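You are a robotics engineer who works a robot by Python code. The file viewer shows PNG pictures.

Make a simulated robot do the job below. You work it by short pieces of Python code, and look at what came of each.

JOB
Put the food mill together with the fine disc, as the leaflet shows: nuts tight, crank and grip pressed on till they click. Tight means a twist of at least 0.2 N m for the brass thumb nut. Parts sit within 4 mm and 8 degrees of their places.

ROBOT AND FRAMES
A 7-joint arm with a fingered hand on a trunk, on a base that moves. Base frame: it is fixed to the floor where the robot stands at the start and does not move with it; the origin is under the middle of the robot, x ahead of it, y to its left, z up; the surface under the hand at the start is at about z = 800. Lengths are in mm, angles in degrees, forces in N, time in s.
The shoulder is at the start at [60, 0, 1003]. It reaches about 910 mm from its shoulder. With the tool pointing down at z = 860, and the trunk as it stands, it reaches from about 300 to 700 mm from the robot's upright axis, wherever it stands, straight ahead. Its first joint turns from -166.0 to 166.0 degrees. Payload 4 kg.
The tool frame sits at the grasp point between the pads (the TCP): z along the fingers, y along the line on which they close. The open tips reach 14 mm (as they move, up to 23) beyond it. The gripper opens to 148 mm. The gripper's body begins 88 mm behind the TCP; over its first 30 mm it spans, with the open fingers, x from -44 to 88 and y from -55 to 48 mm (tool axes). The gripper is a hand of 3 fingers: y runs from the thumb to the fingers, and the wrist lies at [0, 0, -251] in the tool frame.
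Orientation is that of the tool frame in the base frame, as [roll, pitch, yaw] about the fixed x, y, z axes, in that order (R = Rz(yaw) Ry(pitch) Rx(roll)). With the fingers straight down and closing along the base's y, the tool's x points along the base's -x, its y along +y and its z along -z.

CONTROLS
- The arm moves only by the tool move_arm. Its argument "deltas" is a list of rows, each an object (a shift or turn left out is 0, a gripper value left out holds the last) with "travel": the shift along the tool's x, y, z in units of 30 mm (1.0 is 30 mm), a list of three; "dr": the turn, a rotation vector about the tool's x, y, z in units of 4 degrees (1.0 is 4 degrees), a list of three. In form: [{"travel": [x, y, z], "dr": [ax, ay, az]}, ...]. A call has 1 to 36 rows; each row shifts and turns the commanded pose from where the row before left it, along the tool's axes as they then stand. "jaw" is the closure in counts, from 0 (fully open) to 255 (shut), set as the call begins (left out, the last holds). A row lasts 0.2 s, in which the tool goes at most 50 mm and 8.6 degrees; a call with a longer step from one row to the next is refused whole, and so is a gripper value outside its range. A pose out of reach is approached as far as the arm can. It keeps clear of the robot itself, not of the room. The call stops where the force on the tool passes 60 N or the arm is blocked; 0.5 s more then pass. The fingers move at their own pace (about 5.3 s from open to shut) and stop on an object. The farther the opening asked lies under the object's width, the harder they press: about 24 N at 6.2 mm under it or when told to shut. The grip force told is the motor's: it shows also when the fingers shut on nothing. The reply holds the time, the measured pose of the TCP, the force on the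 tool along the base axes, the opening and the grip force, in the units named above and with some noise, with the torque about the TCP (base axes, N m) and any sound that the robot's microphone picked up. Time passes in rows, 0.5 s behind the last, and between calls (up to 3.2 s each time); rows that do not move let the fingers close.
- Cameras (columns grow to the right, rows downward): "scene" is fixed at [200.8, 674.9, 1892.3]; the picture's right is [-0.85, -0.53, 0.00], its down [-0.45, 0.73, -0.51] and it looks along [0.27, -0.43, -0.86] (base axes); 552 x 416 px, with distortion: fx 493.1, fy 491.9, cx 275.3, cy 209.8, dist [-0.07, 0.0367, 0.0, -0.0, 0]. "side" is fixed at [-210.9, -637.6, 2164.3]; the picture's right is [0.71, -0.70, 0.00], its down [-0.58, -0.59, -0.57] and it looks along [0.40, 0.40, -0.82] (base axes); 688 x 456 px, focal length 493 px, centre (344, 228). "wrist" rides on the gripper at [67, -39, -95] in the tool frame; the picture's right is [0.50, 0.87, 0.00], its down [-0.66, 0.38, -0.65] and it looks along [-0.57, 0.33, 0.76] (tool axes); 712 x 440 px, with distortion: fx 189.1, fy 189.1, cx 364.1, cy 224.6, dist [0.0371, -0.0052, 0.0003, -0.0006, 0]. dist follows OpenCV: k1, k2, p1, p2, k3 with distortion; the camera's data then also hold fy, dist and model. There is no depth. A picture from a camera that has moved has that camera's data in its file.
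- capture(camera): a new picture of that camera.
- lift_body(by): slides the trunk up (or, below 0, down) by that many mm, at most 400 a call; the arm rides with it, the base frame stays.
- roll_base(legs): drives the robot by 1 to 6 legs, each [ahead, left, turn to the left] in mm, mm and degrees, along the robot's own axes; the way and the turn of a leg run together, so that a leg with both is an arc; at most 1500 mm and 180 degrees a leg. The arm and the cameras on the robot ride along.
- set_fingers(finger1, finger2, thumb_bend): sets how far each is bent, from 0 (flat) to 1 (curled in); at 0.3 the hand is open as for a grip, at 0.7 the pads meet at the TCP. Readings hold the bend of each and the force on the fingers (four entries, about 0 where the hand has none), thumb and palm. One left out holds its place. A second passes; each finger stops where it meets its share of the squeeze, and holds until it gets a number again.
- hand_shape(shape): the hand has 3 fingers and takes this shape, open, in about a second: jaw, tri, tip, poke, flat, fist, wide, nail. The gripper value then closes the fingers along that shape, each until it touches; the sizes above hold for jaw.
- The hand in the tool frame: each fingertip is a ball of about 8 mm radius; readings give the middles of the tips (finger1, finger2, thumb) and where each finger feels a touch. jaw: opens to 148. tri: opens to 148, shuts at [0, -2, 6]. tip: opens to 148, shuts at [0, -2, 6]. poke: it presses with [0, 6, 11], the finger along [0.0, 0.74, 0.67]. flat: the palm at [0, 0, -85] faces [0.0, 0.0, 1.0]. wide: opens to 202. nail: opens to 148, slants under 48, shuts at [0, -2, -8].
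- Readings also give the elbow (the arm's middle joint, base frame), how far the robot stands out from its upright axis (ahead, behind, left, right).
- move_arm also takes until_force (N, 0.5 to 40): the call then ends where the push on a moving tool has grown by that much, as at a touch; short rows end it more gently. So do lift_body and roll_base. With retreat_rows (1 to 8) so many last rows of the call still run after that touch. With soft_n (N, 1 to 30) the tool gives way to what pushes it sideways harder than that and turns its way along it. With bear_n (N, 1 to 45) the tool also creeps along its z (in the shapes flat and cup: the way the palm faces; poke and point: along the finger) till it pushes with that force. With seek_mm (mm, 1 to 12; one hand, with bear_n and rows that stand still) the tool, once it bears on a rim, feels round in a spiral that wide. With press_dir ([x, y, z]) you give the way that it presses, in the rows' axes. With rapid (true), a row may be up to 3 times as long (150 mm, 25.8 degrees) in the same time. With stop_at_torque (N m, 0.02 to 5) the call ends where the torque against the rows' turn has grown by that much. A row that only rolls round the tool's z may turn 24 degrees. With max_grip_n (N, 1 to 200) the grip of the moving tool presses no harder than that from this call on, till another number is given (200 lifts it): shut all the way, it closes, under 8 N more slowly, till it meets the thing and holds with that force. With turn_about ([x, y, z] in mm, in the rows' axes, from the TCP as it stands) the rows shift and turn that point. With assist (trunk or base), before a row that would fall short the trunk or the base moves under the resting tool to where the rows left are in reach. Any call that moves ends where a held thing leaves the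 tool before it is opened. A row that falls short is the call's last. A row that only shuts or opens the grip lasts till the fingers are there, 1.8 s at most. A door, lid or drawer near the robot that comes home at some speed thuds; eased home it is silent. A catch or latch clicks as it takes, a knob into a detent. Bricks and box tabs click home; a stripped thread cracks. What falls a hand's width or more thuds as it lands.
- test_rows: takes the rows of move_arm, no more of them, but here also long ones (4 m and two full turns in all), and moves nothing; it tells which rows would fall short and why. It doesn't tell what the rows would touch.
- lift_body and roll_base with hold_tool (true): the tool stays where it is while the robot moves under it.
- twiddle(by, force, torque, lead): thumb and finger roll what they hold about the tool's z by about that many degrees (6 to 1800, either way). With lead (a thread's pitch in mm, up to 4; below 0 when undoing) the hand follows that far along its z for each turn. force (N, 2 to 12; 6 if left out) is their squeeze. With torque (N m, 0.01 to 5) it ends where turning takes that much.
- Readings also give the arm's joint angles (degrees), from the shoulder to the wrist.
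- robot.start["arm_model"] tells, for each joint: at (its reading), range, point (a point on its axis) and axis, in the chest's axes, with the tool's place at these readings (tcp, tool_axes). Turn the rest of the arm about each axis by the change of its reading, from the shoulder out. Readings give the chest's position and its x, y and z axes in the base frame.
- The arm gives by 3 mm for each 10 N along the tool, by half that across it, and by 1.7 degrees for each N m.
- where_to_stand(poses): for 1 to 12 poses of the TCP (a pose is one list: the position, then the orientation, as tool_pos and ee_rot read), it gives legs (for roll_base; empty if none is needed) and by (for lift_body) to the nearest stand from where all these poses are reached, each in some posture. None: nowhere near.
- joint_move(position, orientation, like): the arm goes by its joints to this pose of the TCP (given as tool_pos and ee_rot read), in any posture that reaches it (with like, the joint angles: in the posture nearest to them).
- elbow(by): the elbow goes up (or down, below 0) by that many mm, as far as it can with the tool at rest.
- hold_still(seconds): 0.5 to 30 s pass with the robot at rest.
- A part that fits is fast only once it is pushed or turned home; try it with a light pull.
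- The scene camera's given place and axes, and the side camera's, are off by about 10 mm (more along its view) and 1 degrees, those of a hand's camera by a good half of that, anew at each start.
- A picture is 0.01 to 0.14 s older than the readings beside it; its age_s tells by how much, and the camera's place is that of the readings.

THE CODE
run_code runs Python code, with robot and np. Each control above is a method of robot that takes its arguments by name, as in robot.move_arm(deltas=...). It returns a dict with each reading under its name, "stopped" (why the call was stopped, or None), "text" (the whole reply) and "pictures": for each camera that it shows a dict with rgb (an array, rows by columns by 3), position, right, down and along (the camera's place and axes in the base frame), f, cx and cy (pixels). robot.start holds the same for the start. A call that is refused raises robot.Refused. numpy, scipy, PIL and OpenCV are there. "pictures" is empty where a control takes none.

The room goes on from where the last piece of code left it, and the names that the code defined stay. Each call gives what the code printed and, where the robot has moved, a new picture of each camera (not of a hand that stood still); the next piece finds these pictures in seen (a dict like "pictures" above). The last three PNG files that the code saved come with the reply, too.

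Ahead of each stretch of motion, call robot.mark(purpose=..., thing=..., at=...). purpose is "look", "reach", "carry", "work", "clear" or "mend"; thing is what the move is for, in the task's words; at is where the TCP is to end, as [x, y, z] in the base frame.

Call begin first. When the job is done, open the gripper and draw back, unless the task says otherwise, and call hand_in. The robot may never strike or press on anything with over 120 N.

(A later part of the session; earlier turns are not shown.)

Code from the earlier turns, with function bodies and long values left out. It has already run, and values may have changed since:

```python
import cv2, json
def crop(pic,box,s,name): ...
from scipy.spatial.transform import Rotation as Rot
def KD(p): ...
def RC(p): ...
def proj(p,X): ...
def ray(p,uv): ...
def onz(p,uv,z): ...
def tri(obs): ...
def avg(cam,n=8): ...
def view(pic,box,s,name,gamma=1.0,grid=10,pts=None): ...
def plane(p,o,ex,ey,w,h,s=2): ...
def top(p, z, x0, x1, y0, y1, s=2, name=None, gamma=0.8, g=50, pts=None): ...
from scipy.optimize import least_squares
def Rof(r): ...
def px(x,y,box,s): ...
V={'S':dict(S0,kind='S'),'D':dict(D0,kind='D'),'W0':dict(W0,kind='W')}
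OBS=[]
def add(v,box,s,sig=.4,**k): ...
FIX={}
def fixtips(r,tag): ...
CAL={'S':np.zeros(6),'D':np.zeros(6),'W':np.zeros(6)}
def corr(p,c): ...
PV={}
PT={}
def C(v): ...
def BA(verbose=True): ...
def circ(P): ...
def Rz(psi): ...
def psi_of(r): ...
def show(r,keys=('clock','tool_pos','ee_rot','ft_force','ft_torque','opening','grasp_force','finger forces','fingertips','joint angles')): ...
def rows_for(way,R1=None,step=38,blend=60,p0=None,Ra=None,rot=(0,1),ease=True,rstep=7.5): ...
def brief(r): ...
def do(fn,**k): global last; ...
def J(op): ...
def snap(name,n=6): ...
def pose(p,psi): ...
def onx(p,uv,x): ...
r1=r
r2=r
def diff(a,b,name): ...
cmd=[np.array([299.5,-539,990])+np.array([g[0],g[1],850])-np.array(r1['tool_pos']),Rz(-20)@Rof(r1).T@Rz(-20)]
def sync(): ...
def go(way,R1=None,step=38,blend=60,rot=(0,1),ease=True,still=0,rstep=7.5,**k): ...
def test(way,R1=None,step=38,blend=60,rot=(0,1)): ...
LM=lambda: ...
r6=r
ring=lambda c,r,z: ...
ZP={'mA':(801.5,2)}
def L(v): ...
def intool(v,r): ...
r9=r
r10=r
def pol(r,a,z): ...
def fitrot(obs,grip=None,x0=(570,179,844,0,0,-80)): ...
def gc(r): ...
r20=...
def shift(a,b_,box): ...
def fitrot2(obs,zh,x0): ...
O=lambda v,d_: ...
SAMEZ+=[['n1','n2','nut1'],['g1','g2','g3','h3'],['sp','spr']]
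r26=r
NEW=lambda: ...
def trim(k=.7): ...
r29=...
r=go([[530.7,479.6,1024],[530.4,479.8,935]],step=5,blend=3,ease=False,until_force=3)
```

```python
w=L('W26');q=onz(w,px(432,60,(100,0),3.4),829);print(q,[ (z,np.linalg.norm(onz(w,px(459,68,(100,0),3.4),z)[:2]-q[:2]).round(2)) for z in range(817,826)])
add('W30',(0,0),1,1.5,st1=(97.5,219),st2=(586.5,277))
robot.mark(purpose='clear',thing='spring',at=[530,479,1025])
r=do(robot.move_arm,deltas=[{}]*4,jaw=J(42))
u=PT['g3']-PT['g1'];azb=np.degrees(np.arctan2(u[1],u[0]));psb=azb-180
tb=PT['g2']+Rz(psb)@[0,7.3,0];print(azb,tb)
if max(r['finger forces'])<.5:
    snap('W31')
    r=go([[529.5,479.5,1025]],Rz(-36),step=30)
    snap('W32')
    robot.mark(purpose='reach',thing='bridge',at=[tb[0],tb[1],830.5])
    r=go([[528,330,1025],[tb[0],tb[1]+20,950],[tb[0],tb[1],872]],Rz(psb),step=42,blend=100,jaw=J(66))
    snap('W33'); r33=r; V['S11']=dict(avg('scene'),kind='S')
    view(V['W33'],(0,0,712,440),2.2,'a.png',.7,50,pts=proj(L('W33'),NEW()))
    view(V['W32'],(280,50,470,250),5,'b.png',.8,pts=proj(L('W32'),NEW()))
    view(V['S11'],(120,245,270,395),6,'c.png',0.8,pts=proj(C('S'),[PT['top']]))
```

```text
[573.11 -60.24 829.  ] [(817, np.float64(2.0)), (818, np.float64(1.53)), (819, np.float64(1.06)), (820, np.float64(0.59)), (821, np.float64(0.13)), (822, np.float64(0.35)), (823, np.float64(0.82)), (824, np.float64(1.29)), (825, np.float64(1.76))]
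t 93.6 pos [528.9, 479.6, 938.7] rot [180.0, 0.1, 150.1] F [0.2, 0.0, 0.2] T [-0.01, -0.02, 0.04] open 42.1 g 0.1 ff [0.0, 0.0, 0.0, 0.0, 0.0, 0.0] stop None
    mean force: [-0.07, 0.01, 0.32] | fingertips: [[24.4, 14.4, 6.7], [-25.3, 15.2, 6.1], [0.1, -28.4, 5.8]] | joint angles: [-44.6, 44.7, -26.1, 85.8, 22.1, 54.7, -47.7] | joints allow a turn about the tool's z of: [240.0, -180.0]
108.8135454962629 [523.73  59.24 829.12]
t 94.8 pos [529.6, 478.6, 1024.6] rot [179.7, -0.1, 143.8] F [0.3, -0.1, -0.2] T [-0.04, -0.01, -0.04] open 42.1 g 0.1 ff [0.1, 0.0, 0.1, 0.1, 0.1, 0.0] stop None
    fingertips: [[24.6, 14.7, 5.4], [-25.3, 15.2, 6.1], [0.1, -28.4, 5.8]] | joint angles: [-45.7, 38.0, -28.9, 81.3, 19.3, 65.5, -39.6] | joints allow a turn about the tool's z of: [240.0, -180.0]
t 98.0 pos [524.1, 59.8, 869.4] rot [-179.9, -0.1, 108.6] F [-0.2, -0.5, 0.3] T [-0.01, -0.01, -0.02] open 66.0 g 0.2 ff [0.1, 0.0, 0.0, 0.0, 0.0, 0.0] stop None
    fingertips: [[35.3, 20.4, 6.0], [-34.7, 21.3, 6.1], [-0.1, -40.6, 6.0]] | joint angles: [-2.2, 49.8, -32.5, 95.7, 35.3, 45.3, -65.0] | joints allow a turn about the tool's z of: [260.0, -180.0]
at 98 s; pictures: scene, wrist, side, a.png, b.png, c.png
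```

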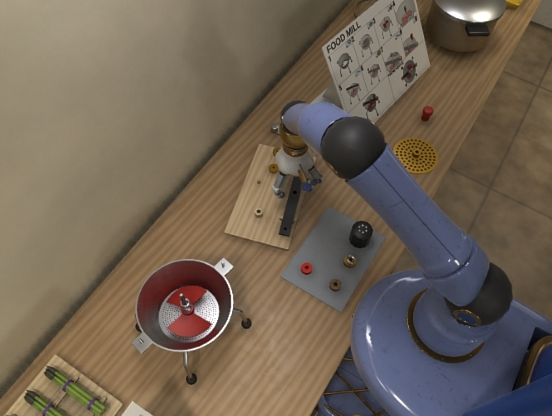

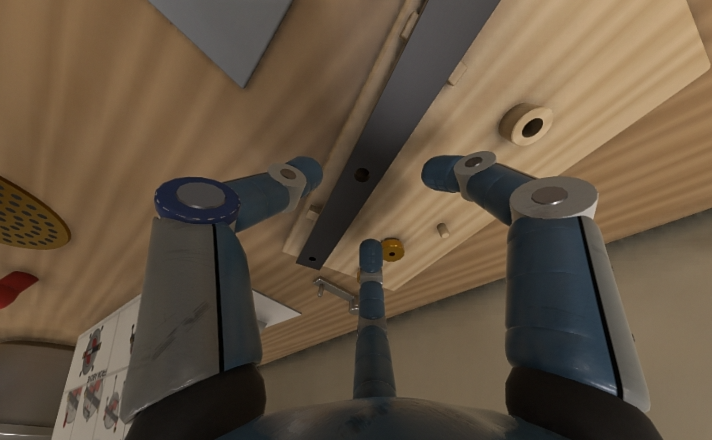

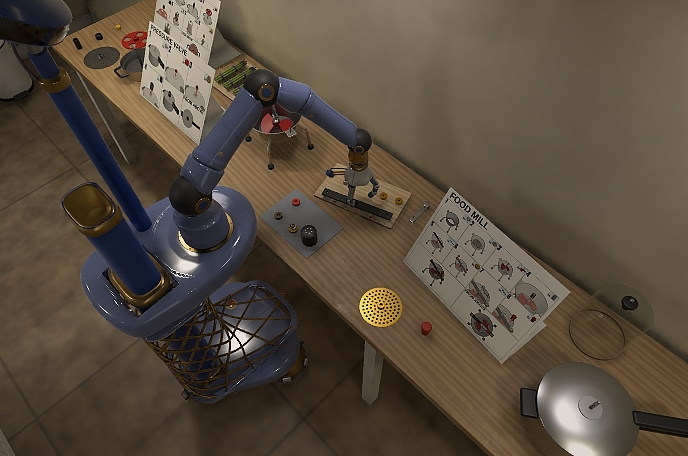

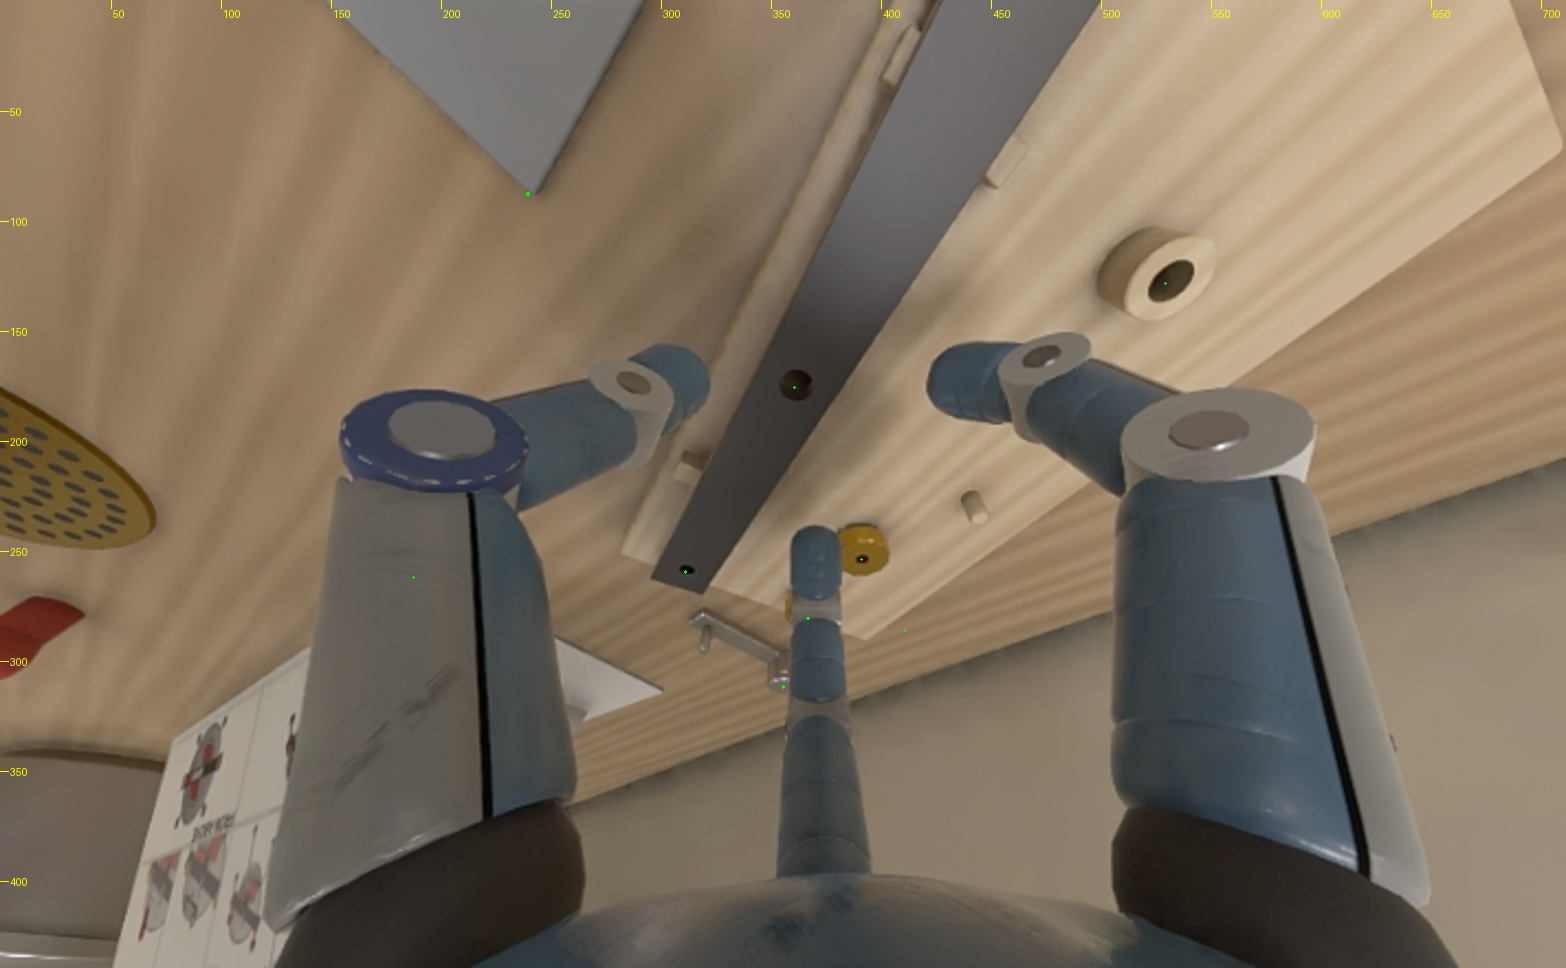

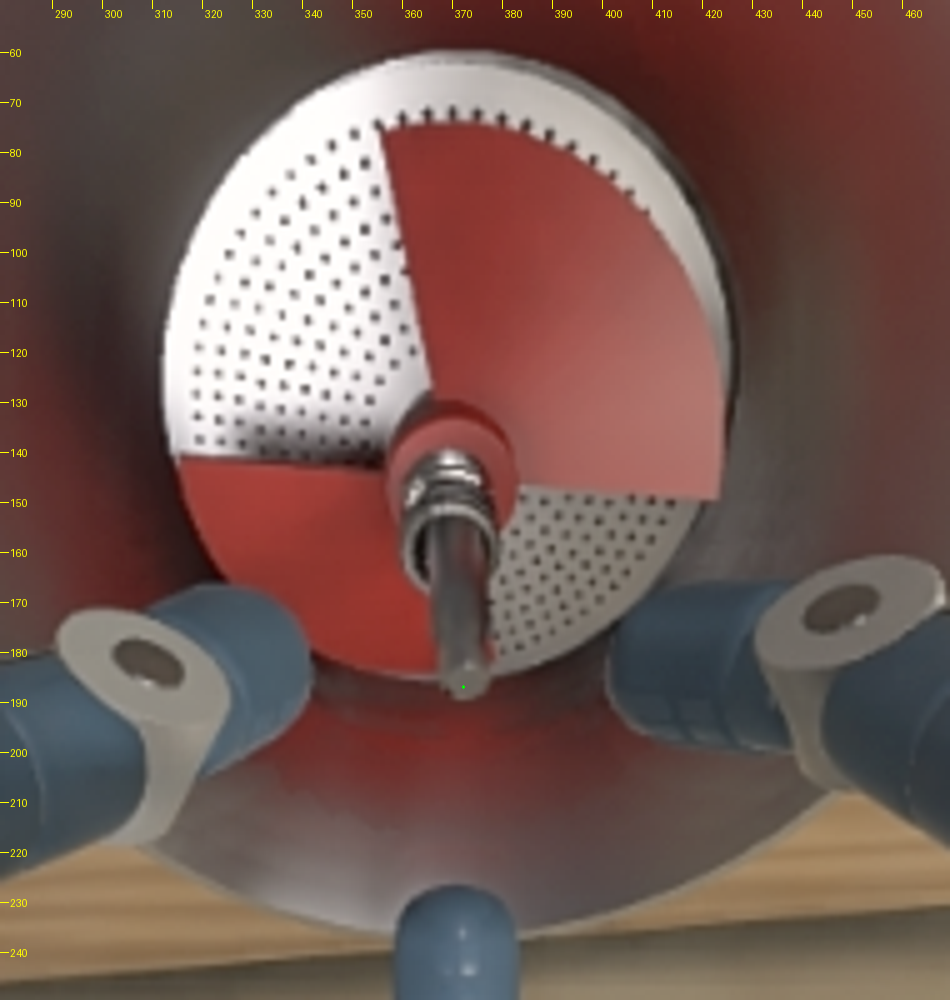

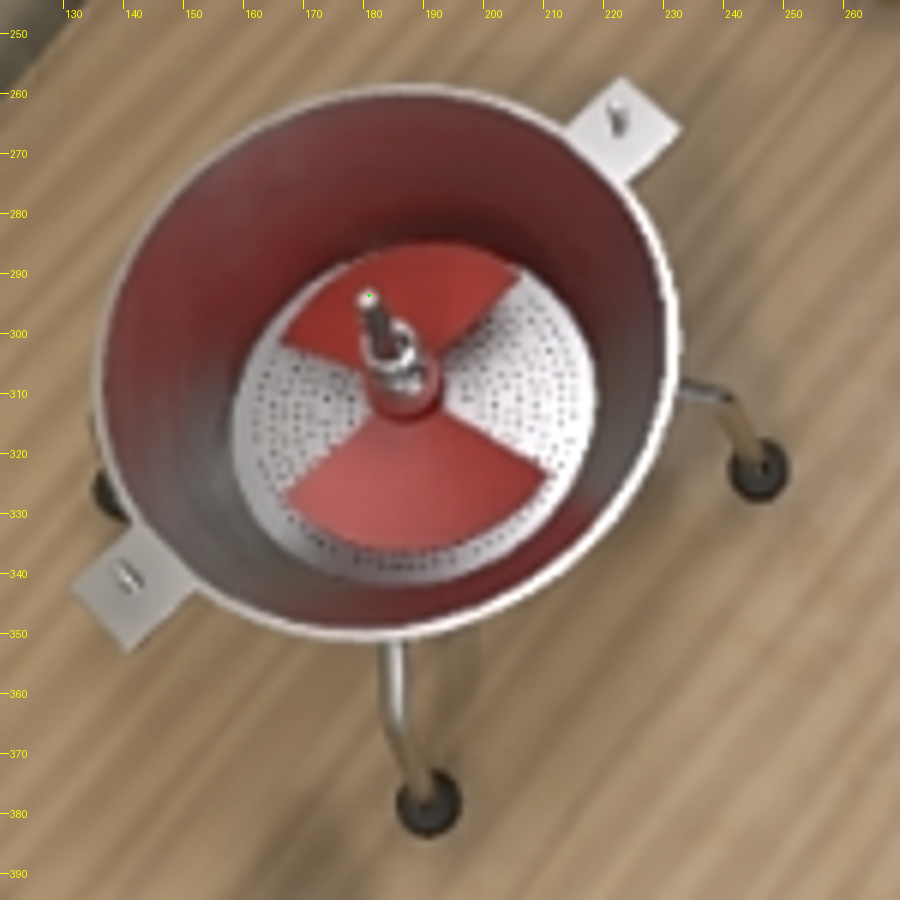

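```python
add('W33',(0,0),2.2,.6,g2=(795,385),g1=(686,570),n2=(862,559),stand=(1171,280),mA=(533,194),cpin=(704,651))
w=L('W33');print(onz(w,px(795,385,(0,0),2.2),829),onz(w,px(686,570,(0,0),2.2),829),np.linalg.norm(onz(w,px(779,385,(0,0),2.2),829)-onz(w,px(812,385,(0,0),2.2),829)))
r=go([[tb[0],tb[1]+.3,831.5]],step=12,jaw=J(58))
snap('W34'); r34=r
view(V['W34'],(200,0,600,340),3.5,'a.png',.7,20,pts=proj(L('W34'),NEW()))
```

```text
[516.23  57.55 829.  ] [552.66 -47.48 829.  ] 11.095916053686501
t 99.5 pos [524.9, 62.0, 827.9] rot [-179.9, 0.0, 108.6] F [-0.2, -0.5, -0.1] T [0.0, 0.03, -0.03] open 57.1 g 0.1 ff [0.0, 0.0, 0.0, 0.1, 0.0, 0.0] stop None
    fingertips: [[31.2, 18.2, 6.1], [-32.3, 17.8, 6.1], [-0.2, -37.0, 5.7]] | joint angles: [-0.4, 54.1, -29.4, 95.1, 37.2, 41.1, -66.1] | joints allow a turn about the tool's z of: [260.0, -180.0]
at 100 s; pictures: scene, wrist, side, a.png
```

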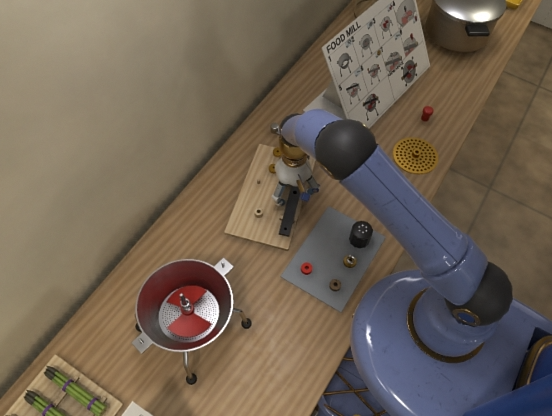

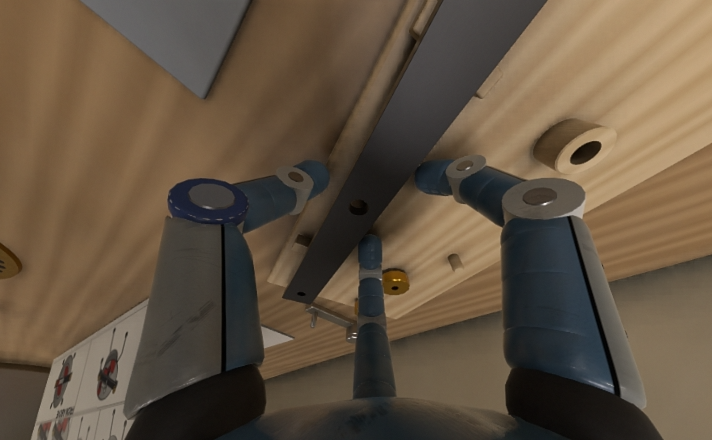

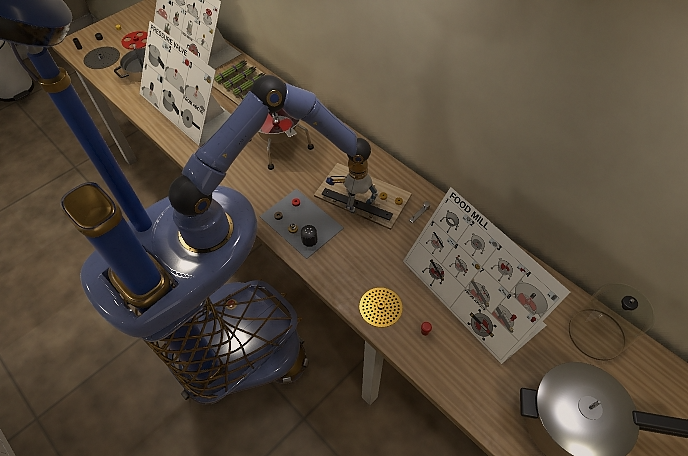

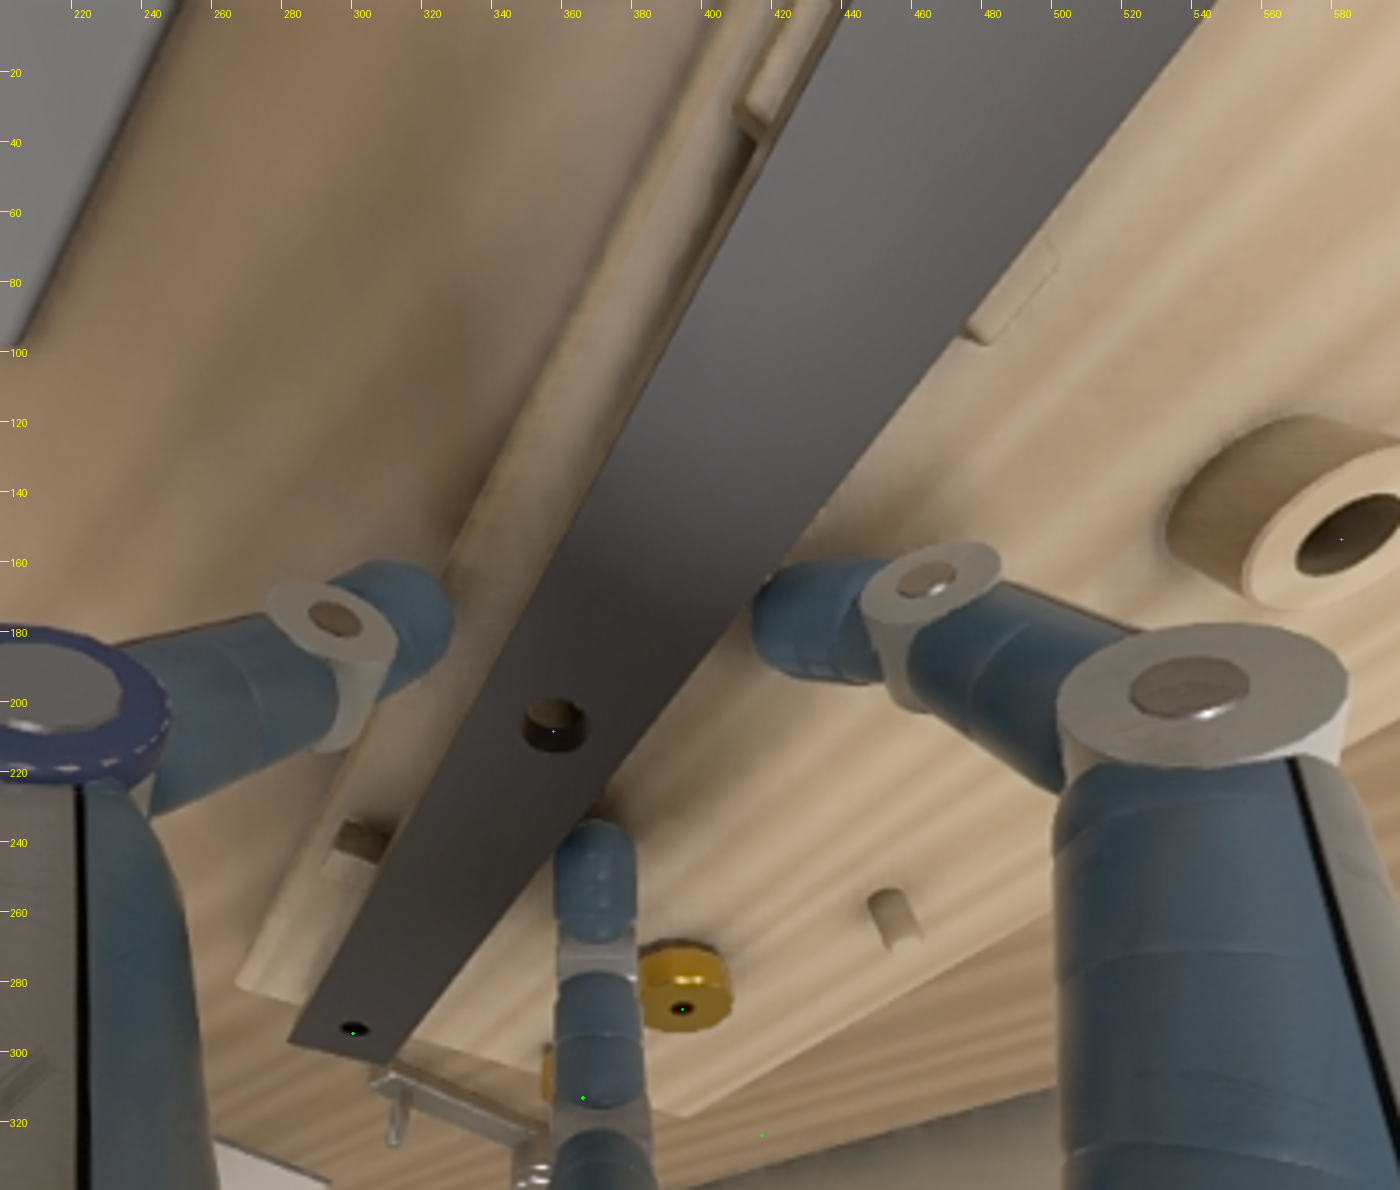

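```python
add('W34',(200,0),3.5,.6,g2=(555,725),g1=(355,1028),n2=(682,1009),stand=(1349,535),cpin=(396,1142))
BA(['g1','g2','g3','st1','st2','top','cpin','n1','n2'])
trim(.6)
r=go([[523.4,60,830.8]],still=7,jaw=255,max_grip_n=16)
snap('W35'); r35=r
view(V['W35'],(200,0,600,340),3.5,'a.png',.7,20,pts=proj(L('W35'),NEW()))
```

```text
cost 78.67358373022282 304
S [  0.54  -6.65 -23.32   0.04  -0.33   1.1 ] [2.41 2.54 1.84 0.12 0.11 0.07]
D [-1.01  2.71 -3.07  0.48  0.39 -0.56] [3.76 4.25 2.02 0.15 0.13 0.08]
W [-3.49  5.76  9.44  0.16  0.27 -0.22] [0.31 0.61 0.77 0.08 0.05 0.05]
st1 [511.1 370.2 968.6] [0.4 0.4 1. ] W0:0.5 S:0.2 W6:0.1 W9:0.5 W10:0.9 W30:1.3
st2 [549.6 591.3 968.9] [0.6 0.6 1. ] W6:2.6 S:0.3 W9:0.1 W22:1.5 W20:1.0 W30:2.3
n1 [629.9 -35.7 823.9] [0.5 0.5 1.1] S9:0.4 D9:0.3 W26:0.2 W27:0.2
n2 [609.   17.8 823.9] [0.4 0.4 1.1] S9:0.1 D9:0.2 W26:0.6 W27:0.5 W33:0.3 W34:0.3
g1 [553.3 -48.4 828.7] [0.5 0.8 1. ] S9:0.2 D9:0.3 W17:0.8 W33:0.3 W34:0.5
g2 [516.6  57.1 828.7] [0.4 0.5 1.1] S9:0.3 D9:0.4 W17:0.6 W33:0.3 W34:0.5
g3 [481.4 162.8 828.6] [0.5 0.5 1.1] D9:0.3 S7:0.5 W17:0.3
top [531.2 478.3 993.3] [0.8 0.5 1.2] W24:0.1 W25:0.3 S10:0.7
cpin [ 616.4 -114.6  820.8] [0.6 1.2 1.4] W26:0.3 W33:0.5 W34:0.7
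t 101.6 pos [523.8, 60.6, 828.8] rot [-179.9, -0.1, 108.6] F [-0.2, 0.3, 0.6] T [0.03, -0.02, 0.01] open 31.8 g 16.2 ff [7.7, 10.7, 0.0, 0.0, 18.3, 0.0] stop None
    mean force: [0.27, 0.04, 0.18] | fingertips: [[9.0, 10.9, 0.0], [-6.0, 10.9, 1.4], [-0.2, -26.5, 6.3]] | touch: [[8.2, 6.0, 1.0], [-7.1, 6.3, 2.3], [0.4, -22.8, 5.0]] | joint angles: [-1.0, 54.2, -30.5, 95.3, 38.3, 41.5, -67.0] | joints allow a turn about the tool's z of: [260.0, -180.0]
at 102 s; pictures: scene, wrist, side, a.png
```

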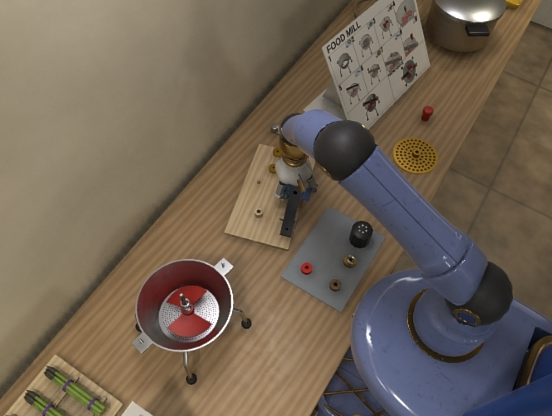

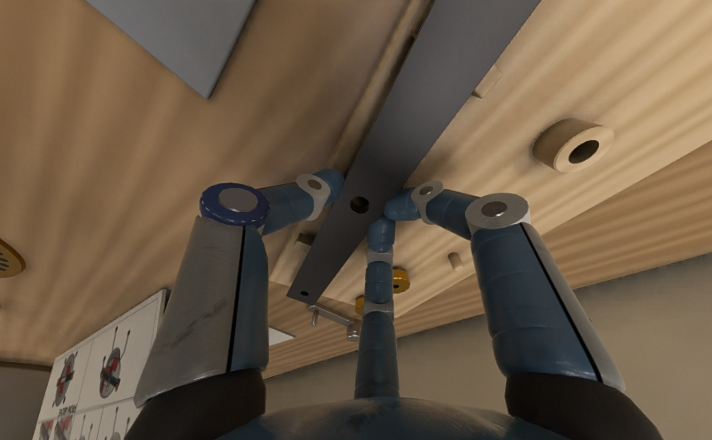

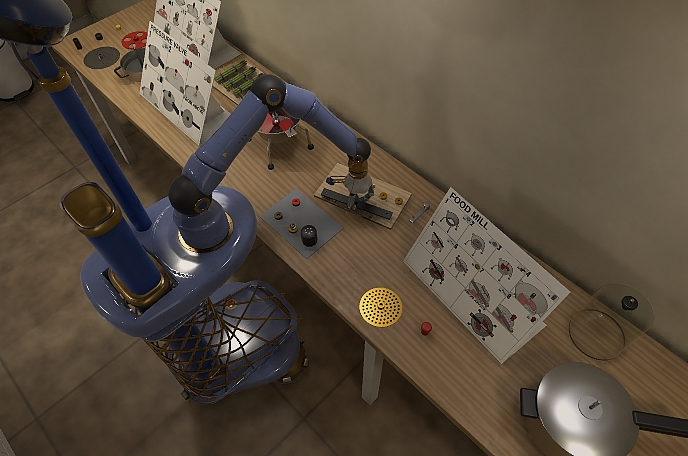

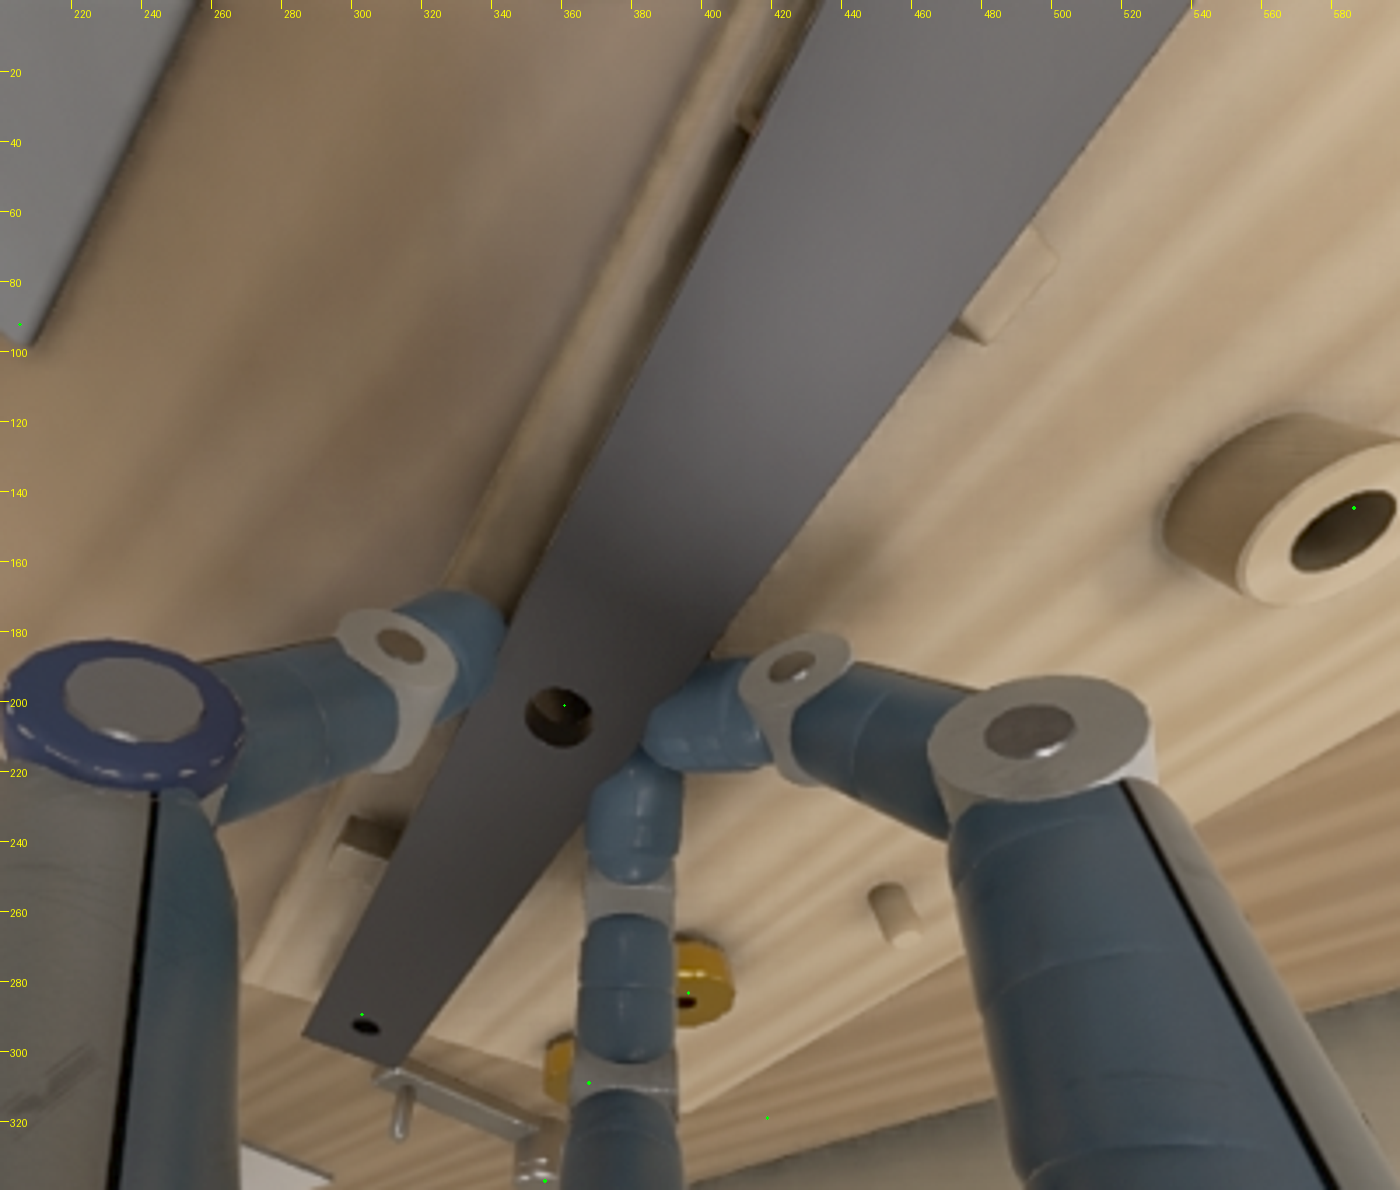

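```python
def toolcam():
    R=Rof(robot.start); p=dict(L('W0'))
    base=dict(V['W0'])
    ps=[];Rs=[]
    for v,rr in (('W1',r1),('W2',r2),('W6',r6),('W9',r9),('W10',r10),('W20',r20),('W26',r26),('W29',r29),('W33',r33)):
        t=intool(v,rr);ps.append(t['position']);Rs.append(RC(t))
    p['position']=np.mean(ps,0);U,_,Vt=np.linalg.svd(np.mean(Rs,0));p['right'],p['down'],p['along']=U@Vt
    print(p['position'],np.std(ps,0));return p
TC=toolcam()
def edge_pts(pic,a,b,n=25,half=4):
    g=cv2.GaussianBlur(pic['rgb'].astype(np.float32),(0,0),.6)
    a=np.array(a,float);b=np.array(b,float);u=(b-a)/np.linalg.norm(b-a);nn=np.array([-u[1],u[0]]);out=[]
    for t in np.linspace(0,1,n):
        s=np.arange(-half,half+.01,.1);q=(a+(b-a)*t+s[:,None]*nn).astype(np.float32)
        v=cv2.remap(g,q[None,:,0],q[None,:,1],cv2.INTER_CUBIC)[0]
        dv=np.linalg.norm(v[8:]-v[:-8],axis=1);out.append(q[4+dv.argmax()])
    return np.array(out,float)
BW,BL=14,127
def fitbar(cam,pts,edges,x0,prior=None,free=False):
    def f(x):
        R=Rot.from_euler('xyz',x[3:6],degrees=True).as_matrix();bw,bl=(x[6],x[7]) if free else (BW,BL);r=[]
        M={'c':[0,0,0],'far':[-112,0,0],'near':[112,0,0],'ct':[-bl,-bw,0],'cf':[-bl,bw,0]}
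        for n,uv in pts.items(): r.append((proj(cam,x[:3]+R@M[n])[0]-uv)/.35)
        for sg,E in edges:
            for uv in E:
                dd=ray(cam,uv);q=cam['position']+dd*((x[:3]-cam['position'])@R[:,2])/(dd@R[:,2])
                r.append([((q-x[:3])@R[:,1]-sg*bw)/.4])
        if prior: r.append([(x[i]-m)/s for i,(m,s) in prior.items()])
        return np.concatenate(r)
    s=least_squares(f,np.array(x0,float),loss='soft_l1')
    print(s.x,'sd',np.sqrt(np.diag(np.linalg.inv(s.jac.T@s.jac))),'cost %.1f'%s.cost);return s.x
b=(200,0);Q=lambda x,y:np.array(px(x,y,b,3.5))
E34=[(-1,edge_pts(V['W34'],Q(590,500),Q(410,820),half=2)),(1,edge_pts(V['W34'],Q(1200,20),Q(1080,170),10,2)),(1,edge_pts(V['W34'],Q(940,355),Q(620,765),15,2)),(1,edge_pts(V['W34'],Q(540,870),Q(420,1020),8,2))]
x34=fitbar(TC,dict(c=Q(555,725),far=Q(355,1028),ct=Q(287,1042),cf=Q(388,1065)),E34,[0,-8,-1,0,0,0,14,127],{2:(-.8,.3),3:(0,.3),4:(0,.3)},True)
BW,BL=x34[6:]
E35=[(-1,edge_pts(V['W35'],Q(700,250),Q(530,590),half=2)),(-1,edge_pts(V['W35'],Q(460,730),Q(410,825),6,2)),(-1,edge_pts(V['W35'],Q(385,875),Q(325,990),6,2)),(1,edge_pts(V['W35'],Q(1180,25),Q(1050,195),10,2)),(1,edge_pts(V['W35'],Q(935,348),Q(740,615),15,2)),(1,edge_pts(V['W35'],Q(570,840),Q(435,1020),8,2))]
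x35=fitbar(TC,dict(c=Q(559,717),far=Q(365,1026),ct=Q(302,1036),cf=Q(400,1069)),E35,[0,-8,-1,0,0,0])
```

```text
[ 56.95 -37.43 -91.62] [0.67 1.14 0.97]
[ -1.33  -8.16  -0.81   0.02   0.08  -0.46  14.04 127.23] sd [0.37 0.11 0.29 0.29 0.16 0.08 0.07 0.82] cost 2.6
[ 0.38 -8.34 -0.7  -5.98  0.14 -1.71] sd [0.44 0.14 0.47 1.21 0.17 0.09] cost 13.0
at 102 s; pictures: none, as the robot has not moved
```

```python
print(np.array([robot.capture(camera='wrist')['pictures']['wrist']['position'] for i in range(4)]))
robot.mark(purpose='carry',thing='bridge',at=[538,479,955])
r=go([cmd[0]+[0,0,60]],step=14,still=2)
snap('W36'); r36=r
view(V['W36'],(200,0,600,340),3.5,'a.png',.7,20)
```

```text
[[465.7 110.  925.7]
 [465.7 110.  925.7]
 [465.7 110.  925.7]
 [465.7 110.  925.7]]
t 103.7 pos [525.1, 58.8, 890.9] rot [-179.9, -0.1, 108.6] F [-0.3, 0.8, -0.7] T [-0.03, -0.01, -0.04] open 30.8 g 15.8 ff [9.8, 12.2, 0.0, 0.0, 21.8, 0.0] stop None
    mean force: [-0.09, 0.04, -0.81] | fingertips: [[10.7, 8.4, 1.6], [-7.8, 8.9, 3.3], [0.4, -29.1, 7.2]] | touch: [[10.7, 2.9, 3.2], [-8.4, 3.6, 3.2], [0.3, -24.2, 5.4]] | joint angles: [-3.0, 47.5, -33.7, 95.8, 33.8, 47.3, -64.1] | joints allow a turn about the tool's z of: [260.0, -170.0]
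at 104 s; pictures: scene, wrist, side, a.png
```

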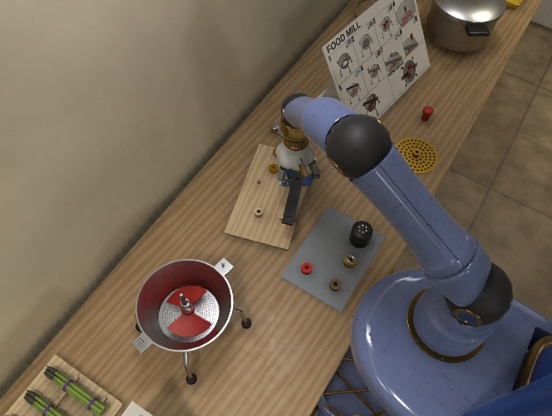

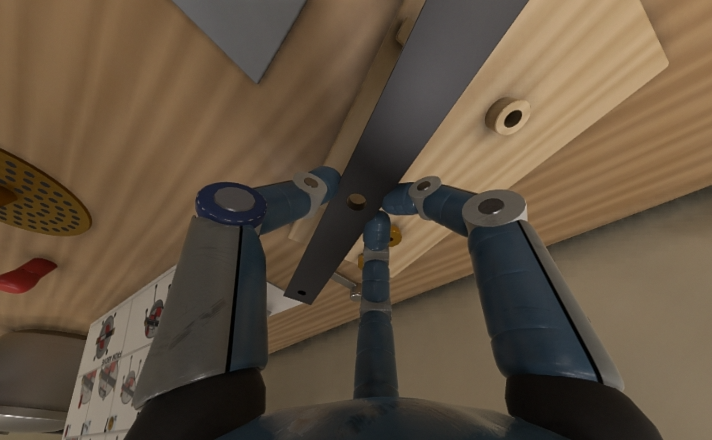

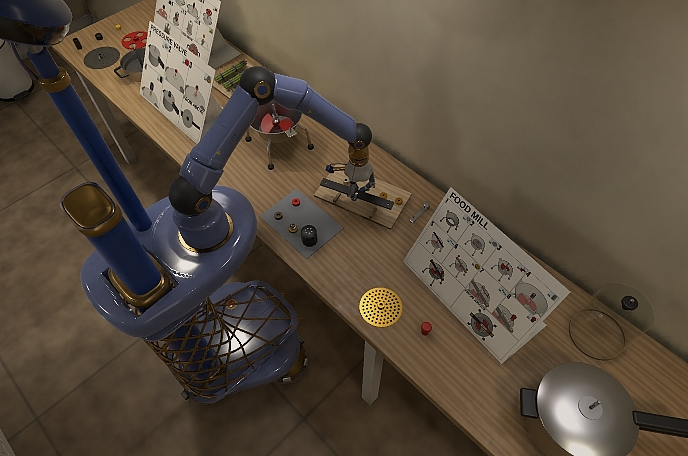

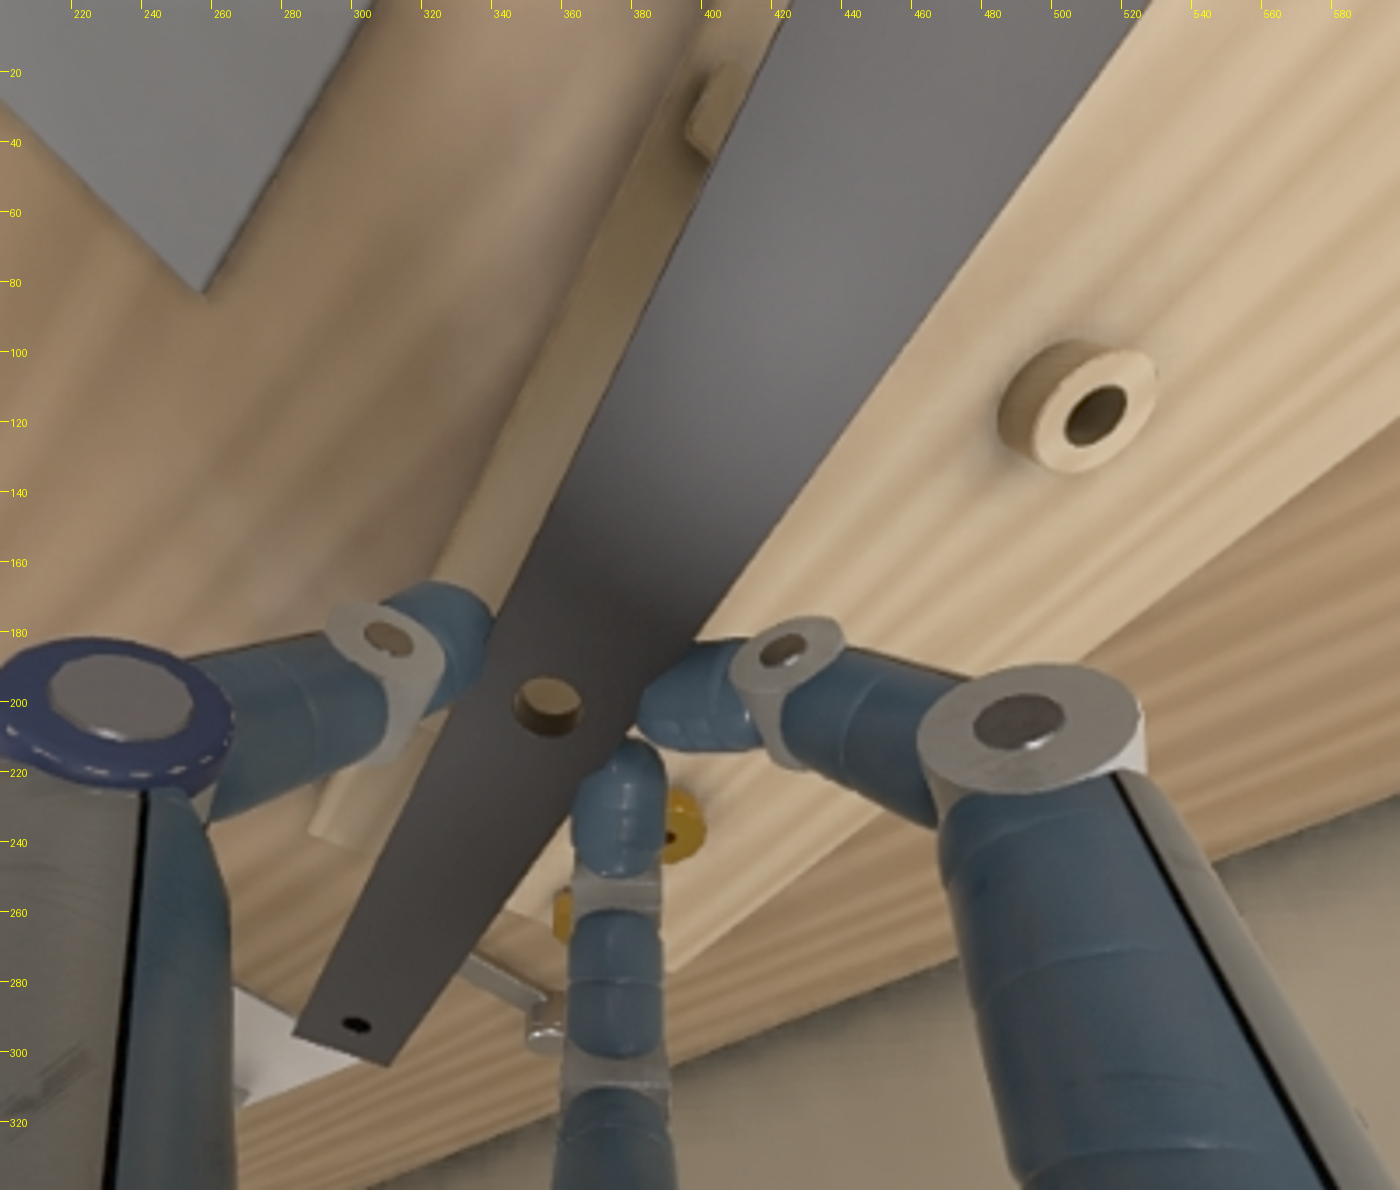

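```python
MOUNT=np.array([67.4,-38.9,-95.])
def cap_tcp(v):
    p=V[v]; M=np.array([[.5,.8660,0],[-.6556,.3785,-.6534],[-.5659,.3267,.757]]); U,_,Vt=np.linalg.svd(RC(p).T@M);R=U@Vt
    return p['position']-R@MOUNT,R
dd=[]
for i in range(1,37):
    rr=globals().get('r%d'%i)
    if rr is not None and 'W%d'%i in V and not V['W%d'%i].get('avg'):
        e=cap_tcp('W%d'%i)[0]-rr['tool_pos'];dd.append(e)
        V['W%d'%i]['position']=V['W%d'%i]['position']-e/2;V['W%d'%i]['avg']=1
print(np.mean(dd,0),np.std(dd,0)); print(np.array(dd).T.round(1))
E36=[(-1,edge_pts(V['W36'],Q(785,15),Q(505,595),half=2)),(-1,edge_pts(V['W36'],Q(440,740),Q(305,1010),12,2)),(1,edge_pts(V['W36'],Q(1140,15),Q(705,625),25,2)),(1,edge_pts(V['W36'],Q(560,828),Q(400,1050),12,2))]
x36=fitbar(TC,dict(c=Q(548,707),far=Q(356,1025),ct=Q(292,1034),cf=Q(389,1067)),E36,[0,-8,-1,0,0,0])
```

```text
[-0.82 -0.52  0.03] [0.76 0.88 0.81]
[[-0.8 -1.4 -0.5 -0.4 -1.  -0.2 -1.2 -0.1  0.3 -0.2 -0.1 -0.2 -2.  -2.  -0.3 -1.2 -0.7 -0.9 -2.   0.7 -2.2 -0.8 -0.8 -1.8 -0.1 -0.8 -0.7 -0.6 -0.5
  -0.9 -1.5  0.2 -2.5]
 [-1.   1.1  0.4 -0.  -0.9 -0.5 -0.1  1.6 -1.2 -0.9 -0.9 -0.3 -1.8 -2.  -1.  -1.4 -0.3 -0.9 -2.1  0.  -0.2  0.4  0.4 -1.  -0.8  0.4 -1.2 -0.7  0.6
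   0.1 -0.7 -2.  -0. ]
 [ 1.   0.7 -0.6 -0.3 -1.   0.4 -0.6  1.   1.2 -0.6 -0.7  0.1  0.  -0.1  0.8  0.5  1.2  0.7 -0.6  0.4  0.3 -0.4 -0.4 -0.5 -0.3  0.7  0.8  0.2 -1.
  -1.9 -0.7  1.8 -1.2]]
[  0.26 -10.6    0.81  -5.95  -0.62  -1.63] sd [0.35 0.11 0.37 0.96 0.14 0.06] cost 6.7
at 104 s; pictures: none, as the robot has not moved
```

```python
import inspect
PVS=np.array([.7,.7,.7,.08,.08,.08])
def BA(verbose=True):
    from collections import Counter
    cnt=Counter(o[1] for o in OBS)
    names=[n for n in cnt if cnt[n]>1 or n in FIX]
    ix={n:i for i,n in enumerate(names)}
    byv={v:[o for o in OBS if o[0]==v and o[1] in ix] for v in V}; byv={v:o for v,o in byv.items() if o}
    wv=[v for v in byv if V[v]['kind']=='W']
    X0=[PT[n] if n in PT else FIX[n][0] if n in FIX else tri([(C(o[0]),o[2]) for o in OBS if o[1]==n])[0] for n in names]
    x0=np.concatenate([CAL['S'],CAL['D'],CAL['W'],np.zeros(6*len(wv)),np.ravel(X0)])
    def un(x): return {'S':x[:6],'D':x[6:12],'W':x[12:18]},{v:x[18+6*i:24+6*i] for i,v in enumerate(wv)},x[18+6*len(wv):].reshape(-1,3)
    def f(x):
        cal,pv,X=un(x); r=[]
        for v,os_ in byv.items():
            p=corr(V[v],cal[V[v]['kind']]+pv.get(v,0))
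            r.append(((proj(p,X[[ix[o[1]] for o in os_]])-np.array([o[2] for o in os_]))/np.array([[o[3]] for o in os_])).ravel())
        r+= [cal['S']/[8,8,15,.8,.8,.8],cal['D']/[8,8,15,.8,.8,.8],cal['W']/[5,5,9,.5,.5,.5]]
        r+= [pv[v]/PVS for v in wv]
        r+= [(X[ix[n]]-FIX[n][0])/FIX[n][1] for n in FIX if n in ix]
        r+= [[(X[ix[n],2]-z)/s] for n,(z,s) in ZP.items() if n in ix]
        for g in SAMEZ:
            z=X[[ix[n] for n in g if n in ix],2]
            if len(z): r.append((z-z.mean())/.3)
        t=corr(TN,cal['W'])
        r+=[(proj(t,P_)[0]-uv)/s for P_,uv,s in TOBS]
        return np.concatenate(r)
    s=least_squares(f,x0,loss='soft_l1',f_scale=2,max_nfev=15)
    cal,pv,X=un(s.x); CAL.update(cal); PV.update(pv)
    sd=un(np.sqrt(np.diag(np.linalg.inv(s.jac.T@s.jac))))
    for n in names: PT[n]=X[ix[n]]
    print('cost',s.cost,len(s.fun)-len(s.x),'W',cal['W'],sd[0]['W'])
    for n in names:
        if verbose is True or (verbose and n in verbose):
            print(n,PT[n].round(1),sd[2][ix[n]].round(1),' '.join('%s:%.1f'%(o[0],np.linalg.norm(proj(C(o[0]),PT[n])[0]-o[2])) for o in OBS if o[1]==n))
TN=dict(V['W0']);TN['position']=MOUNT;TN['right'],TN['down'],TN['along']=np.array([[.5,.8660,0],[-.6556,.3785,-.6534],[-.5659,.3267,.757]])
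print(np.mean([RC(V['W%d'%i])@Rof(globals()['r%d'%i]) for i in(1,2,3,4,6,7,9,10,11,20,21,26,27,29,33,34)],0).round(4).tolist())
TOBS=[]
BA(['g1','g2','g3','st1','st2','top','e1a'])
TC=corr(TN,CAL['W']);print(TC['position'])
x34=fitbar(TC,dict(c=Q(555,725),far=Q(355,1028),ct=Q(287,1042),cf=Q(388,1065)),E34,[0,-8,-1,0,0,0])
x36=fitbar(TC,dict(c=Q(548,707),far=Q(356,1025),ct=Q(292,1034),cf=Q(389,1067)),E36,[0,-8,-1,0,0,0])
u=PT['st2']-PT['st1'];azs=np.degrees(np.arctan2(u[1],u[0]));mid=(PT['st1']+PT['st2'])/2;print(azs,mid,np.linalg.norm(u))
```

```text
[[0.5004, 0.8658, 0.0003], [-0.6548, 0.3787, -0.6541], [-0.5664, 0.3271, 0.7564]]
cost 56.58597975140026 304 W [-3.46  5.43  9.35  0.21  0.33 -0.2 ] [0.41 0.66 0.84 0.1  0.07 0.06]
e1a [523.4 352.6 947.9] [0.5 0.6 1. ] W0:0.3 S:0.2 D1:0.3 W6:0.4 W9:0.4 W10:0.3
st1 [511.3 369.8 968.6] [0.5 0.6 1.1] W0:0.4 S:0.4 W6:0.3 W9:0.5 W10:0.9 W30:0.7
st2 [550.1 591.2 968.8] [0.7 0.7 1.1] W6:1.2 S:0.3 W9:0.3 W22:0.5 W20:0.3 W30:1.2
g1 [553.6 -48.6 828.9] [0.6 0.9 1.1] S9:0.3 D9:0.2 W17:0.2 W33:0.3 W34:0.2
g2 [516.9  57.2 828.9] [0.5 0.6 1.1] S9:0.3 D9:0.4 W17:0.1 W33:0.4 W34:0.3
g3 [481.6 163.1 828.8] [0.6 0.7 1.1] D9:0.2 S7:0.4 W17:0.3
top [531.3 478.7 993.6] [1.1 0.7 1.6] W24:0.2 W25:0.4 S10:0.5
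[ 56.82 -36.79 -91.47]
[-1.43 -7.7  -0.84  0.38  0.12 -0.43] sd [0.49 0.17 0.55 0.94 0.19 0.09] cost 2.5
[  0.06 -10.09   0.95  -5.9   -0.65  -1.58] sd [0.35 0.11 0.37 0.96 0.14 0.06] cost 6.7
80.06450734952074 [530.71 480.5  968.69] 224.6960334845894
at 104 s; pictures: none, as the robot has not moved
```

```python
TN['right'],TN['down'],TN['along']=np.array([[0.5, 0.866, 0.0], [-0.6550, 0.3782, -0.6542], [-0.5665, 0.3271, 0.7563]]);TC=corr(TN,CAL['W'])
xb=x36.copy();xb[3]-=.2;xb[4]-=.1
def barpose(c,az,xb):
    R=Rz(az-180)@Rot.from_euler('xyz',xb[3:6],degrees=True).as_matrix().T
    return np.array(c,float)-R@xb[:3],R
p,R=barpose([530.7,479.6,1011],azs,xb);print(p,cmd[0])
r=go([[525,90,1025],[p[0],p[1],1030],p],R,step=32,blend=70,rot=(.1,.85),still=2)
snap('W37'); r37=r;V['S12']=dict(avg('scene'),kind='S');V['D12']=dict(avg('side'),kind='D')
view(V['W37'],(200,0,600,340),3.5,'a.png',.7,20,pts=proj(L('W37'),NEW()))
view(V['S12'],(110,225,260,375),7,'c.png',0.8)
```

```text
[ 540.62  477.51 1010.87] [523.4  60.  890.8]
t 108.0 pos [541.6, 477.4, 1012.0] rot [-173.8, -0.6, 78.5] F [0.1, -0.7, -0.7] T [0.03, -0.02, 0.04] open 30.6 g 15.5 ff [9.7, 12.3, 0.0, 0.0, 21.9, 0.0] stop None
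    mean force: [-0.38, -0.04, -0.97] | fingertips: [[10.7, 8.4, 1.6], [-7.9, 8.9, 2.8], [0.4, -29.1, 7.2]] | touch: [[10.8, 3.4, 3.4], [-7.9, 3.8, 2.8], [-0.4, -23.8, 6.3]] | joint angles: [-48.1, 47.8, -41.7, 72.8, 34.0, 76.7, 16.8] | joints allow a turn about the tool's z of: [170.0, -240.0]
at 108 s; pictures: scene, wrist, side, a.png, c.png
```

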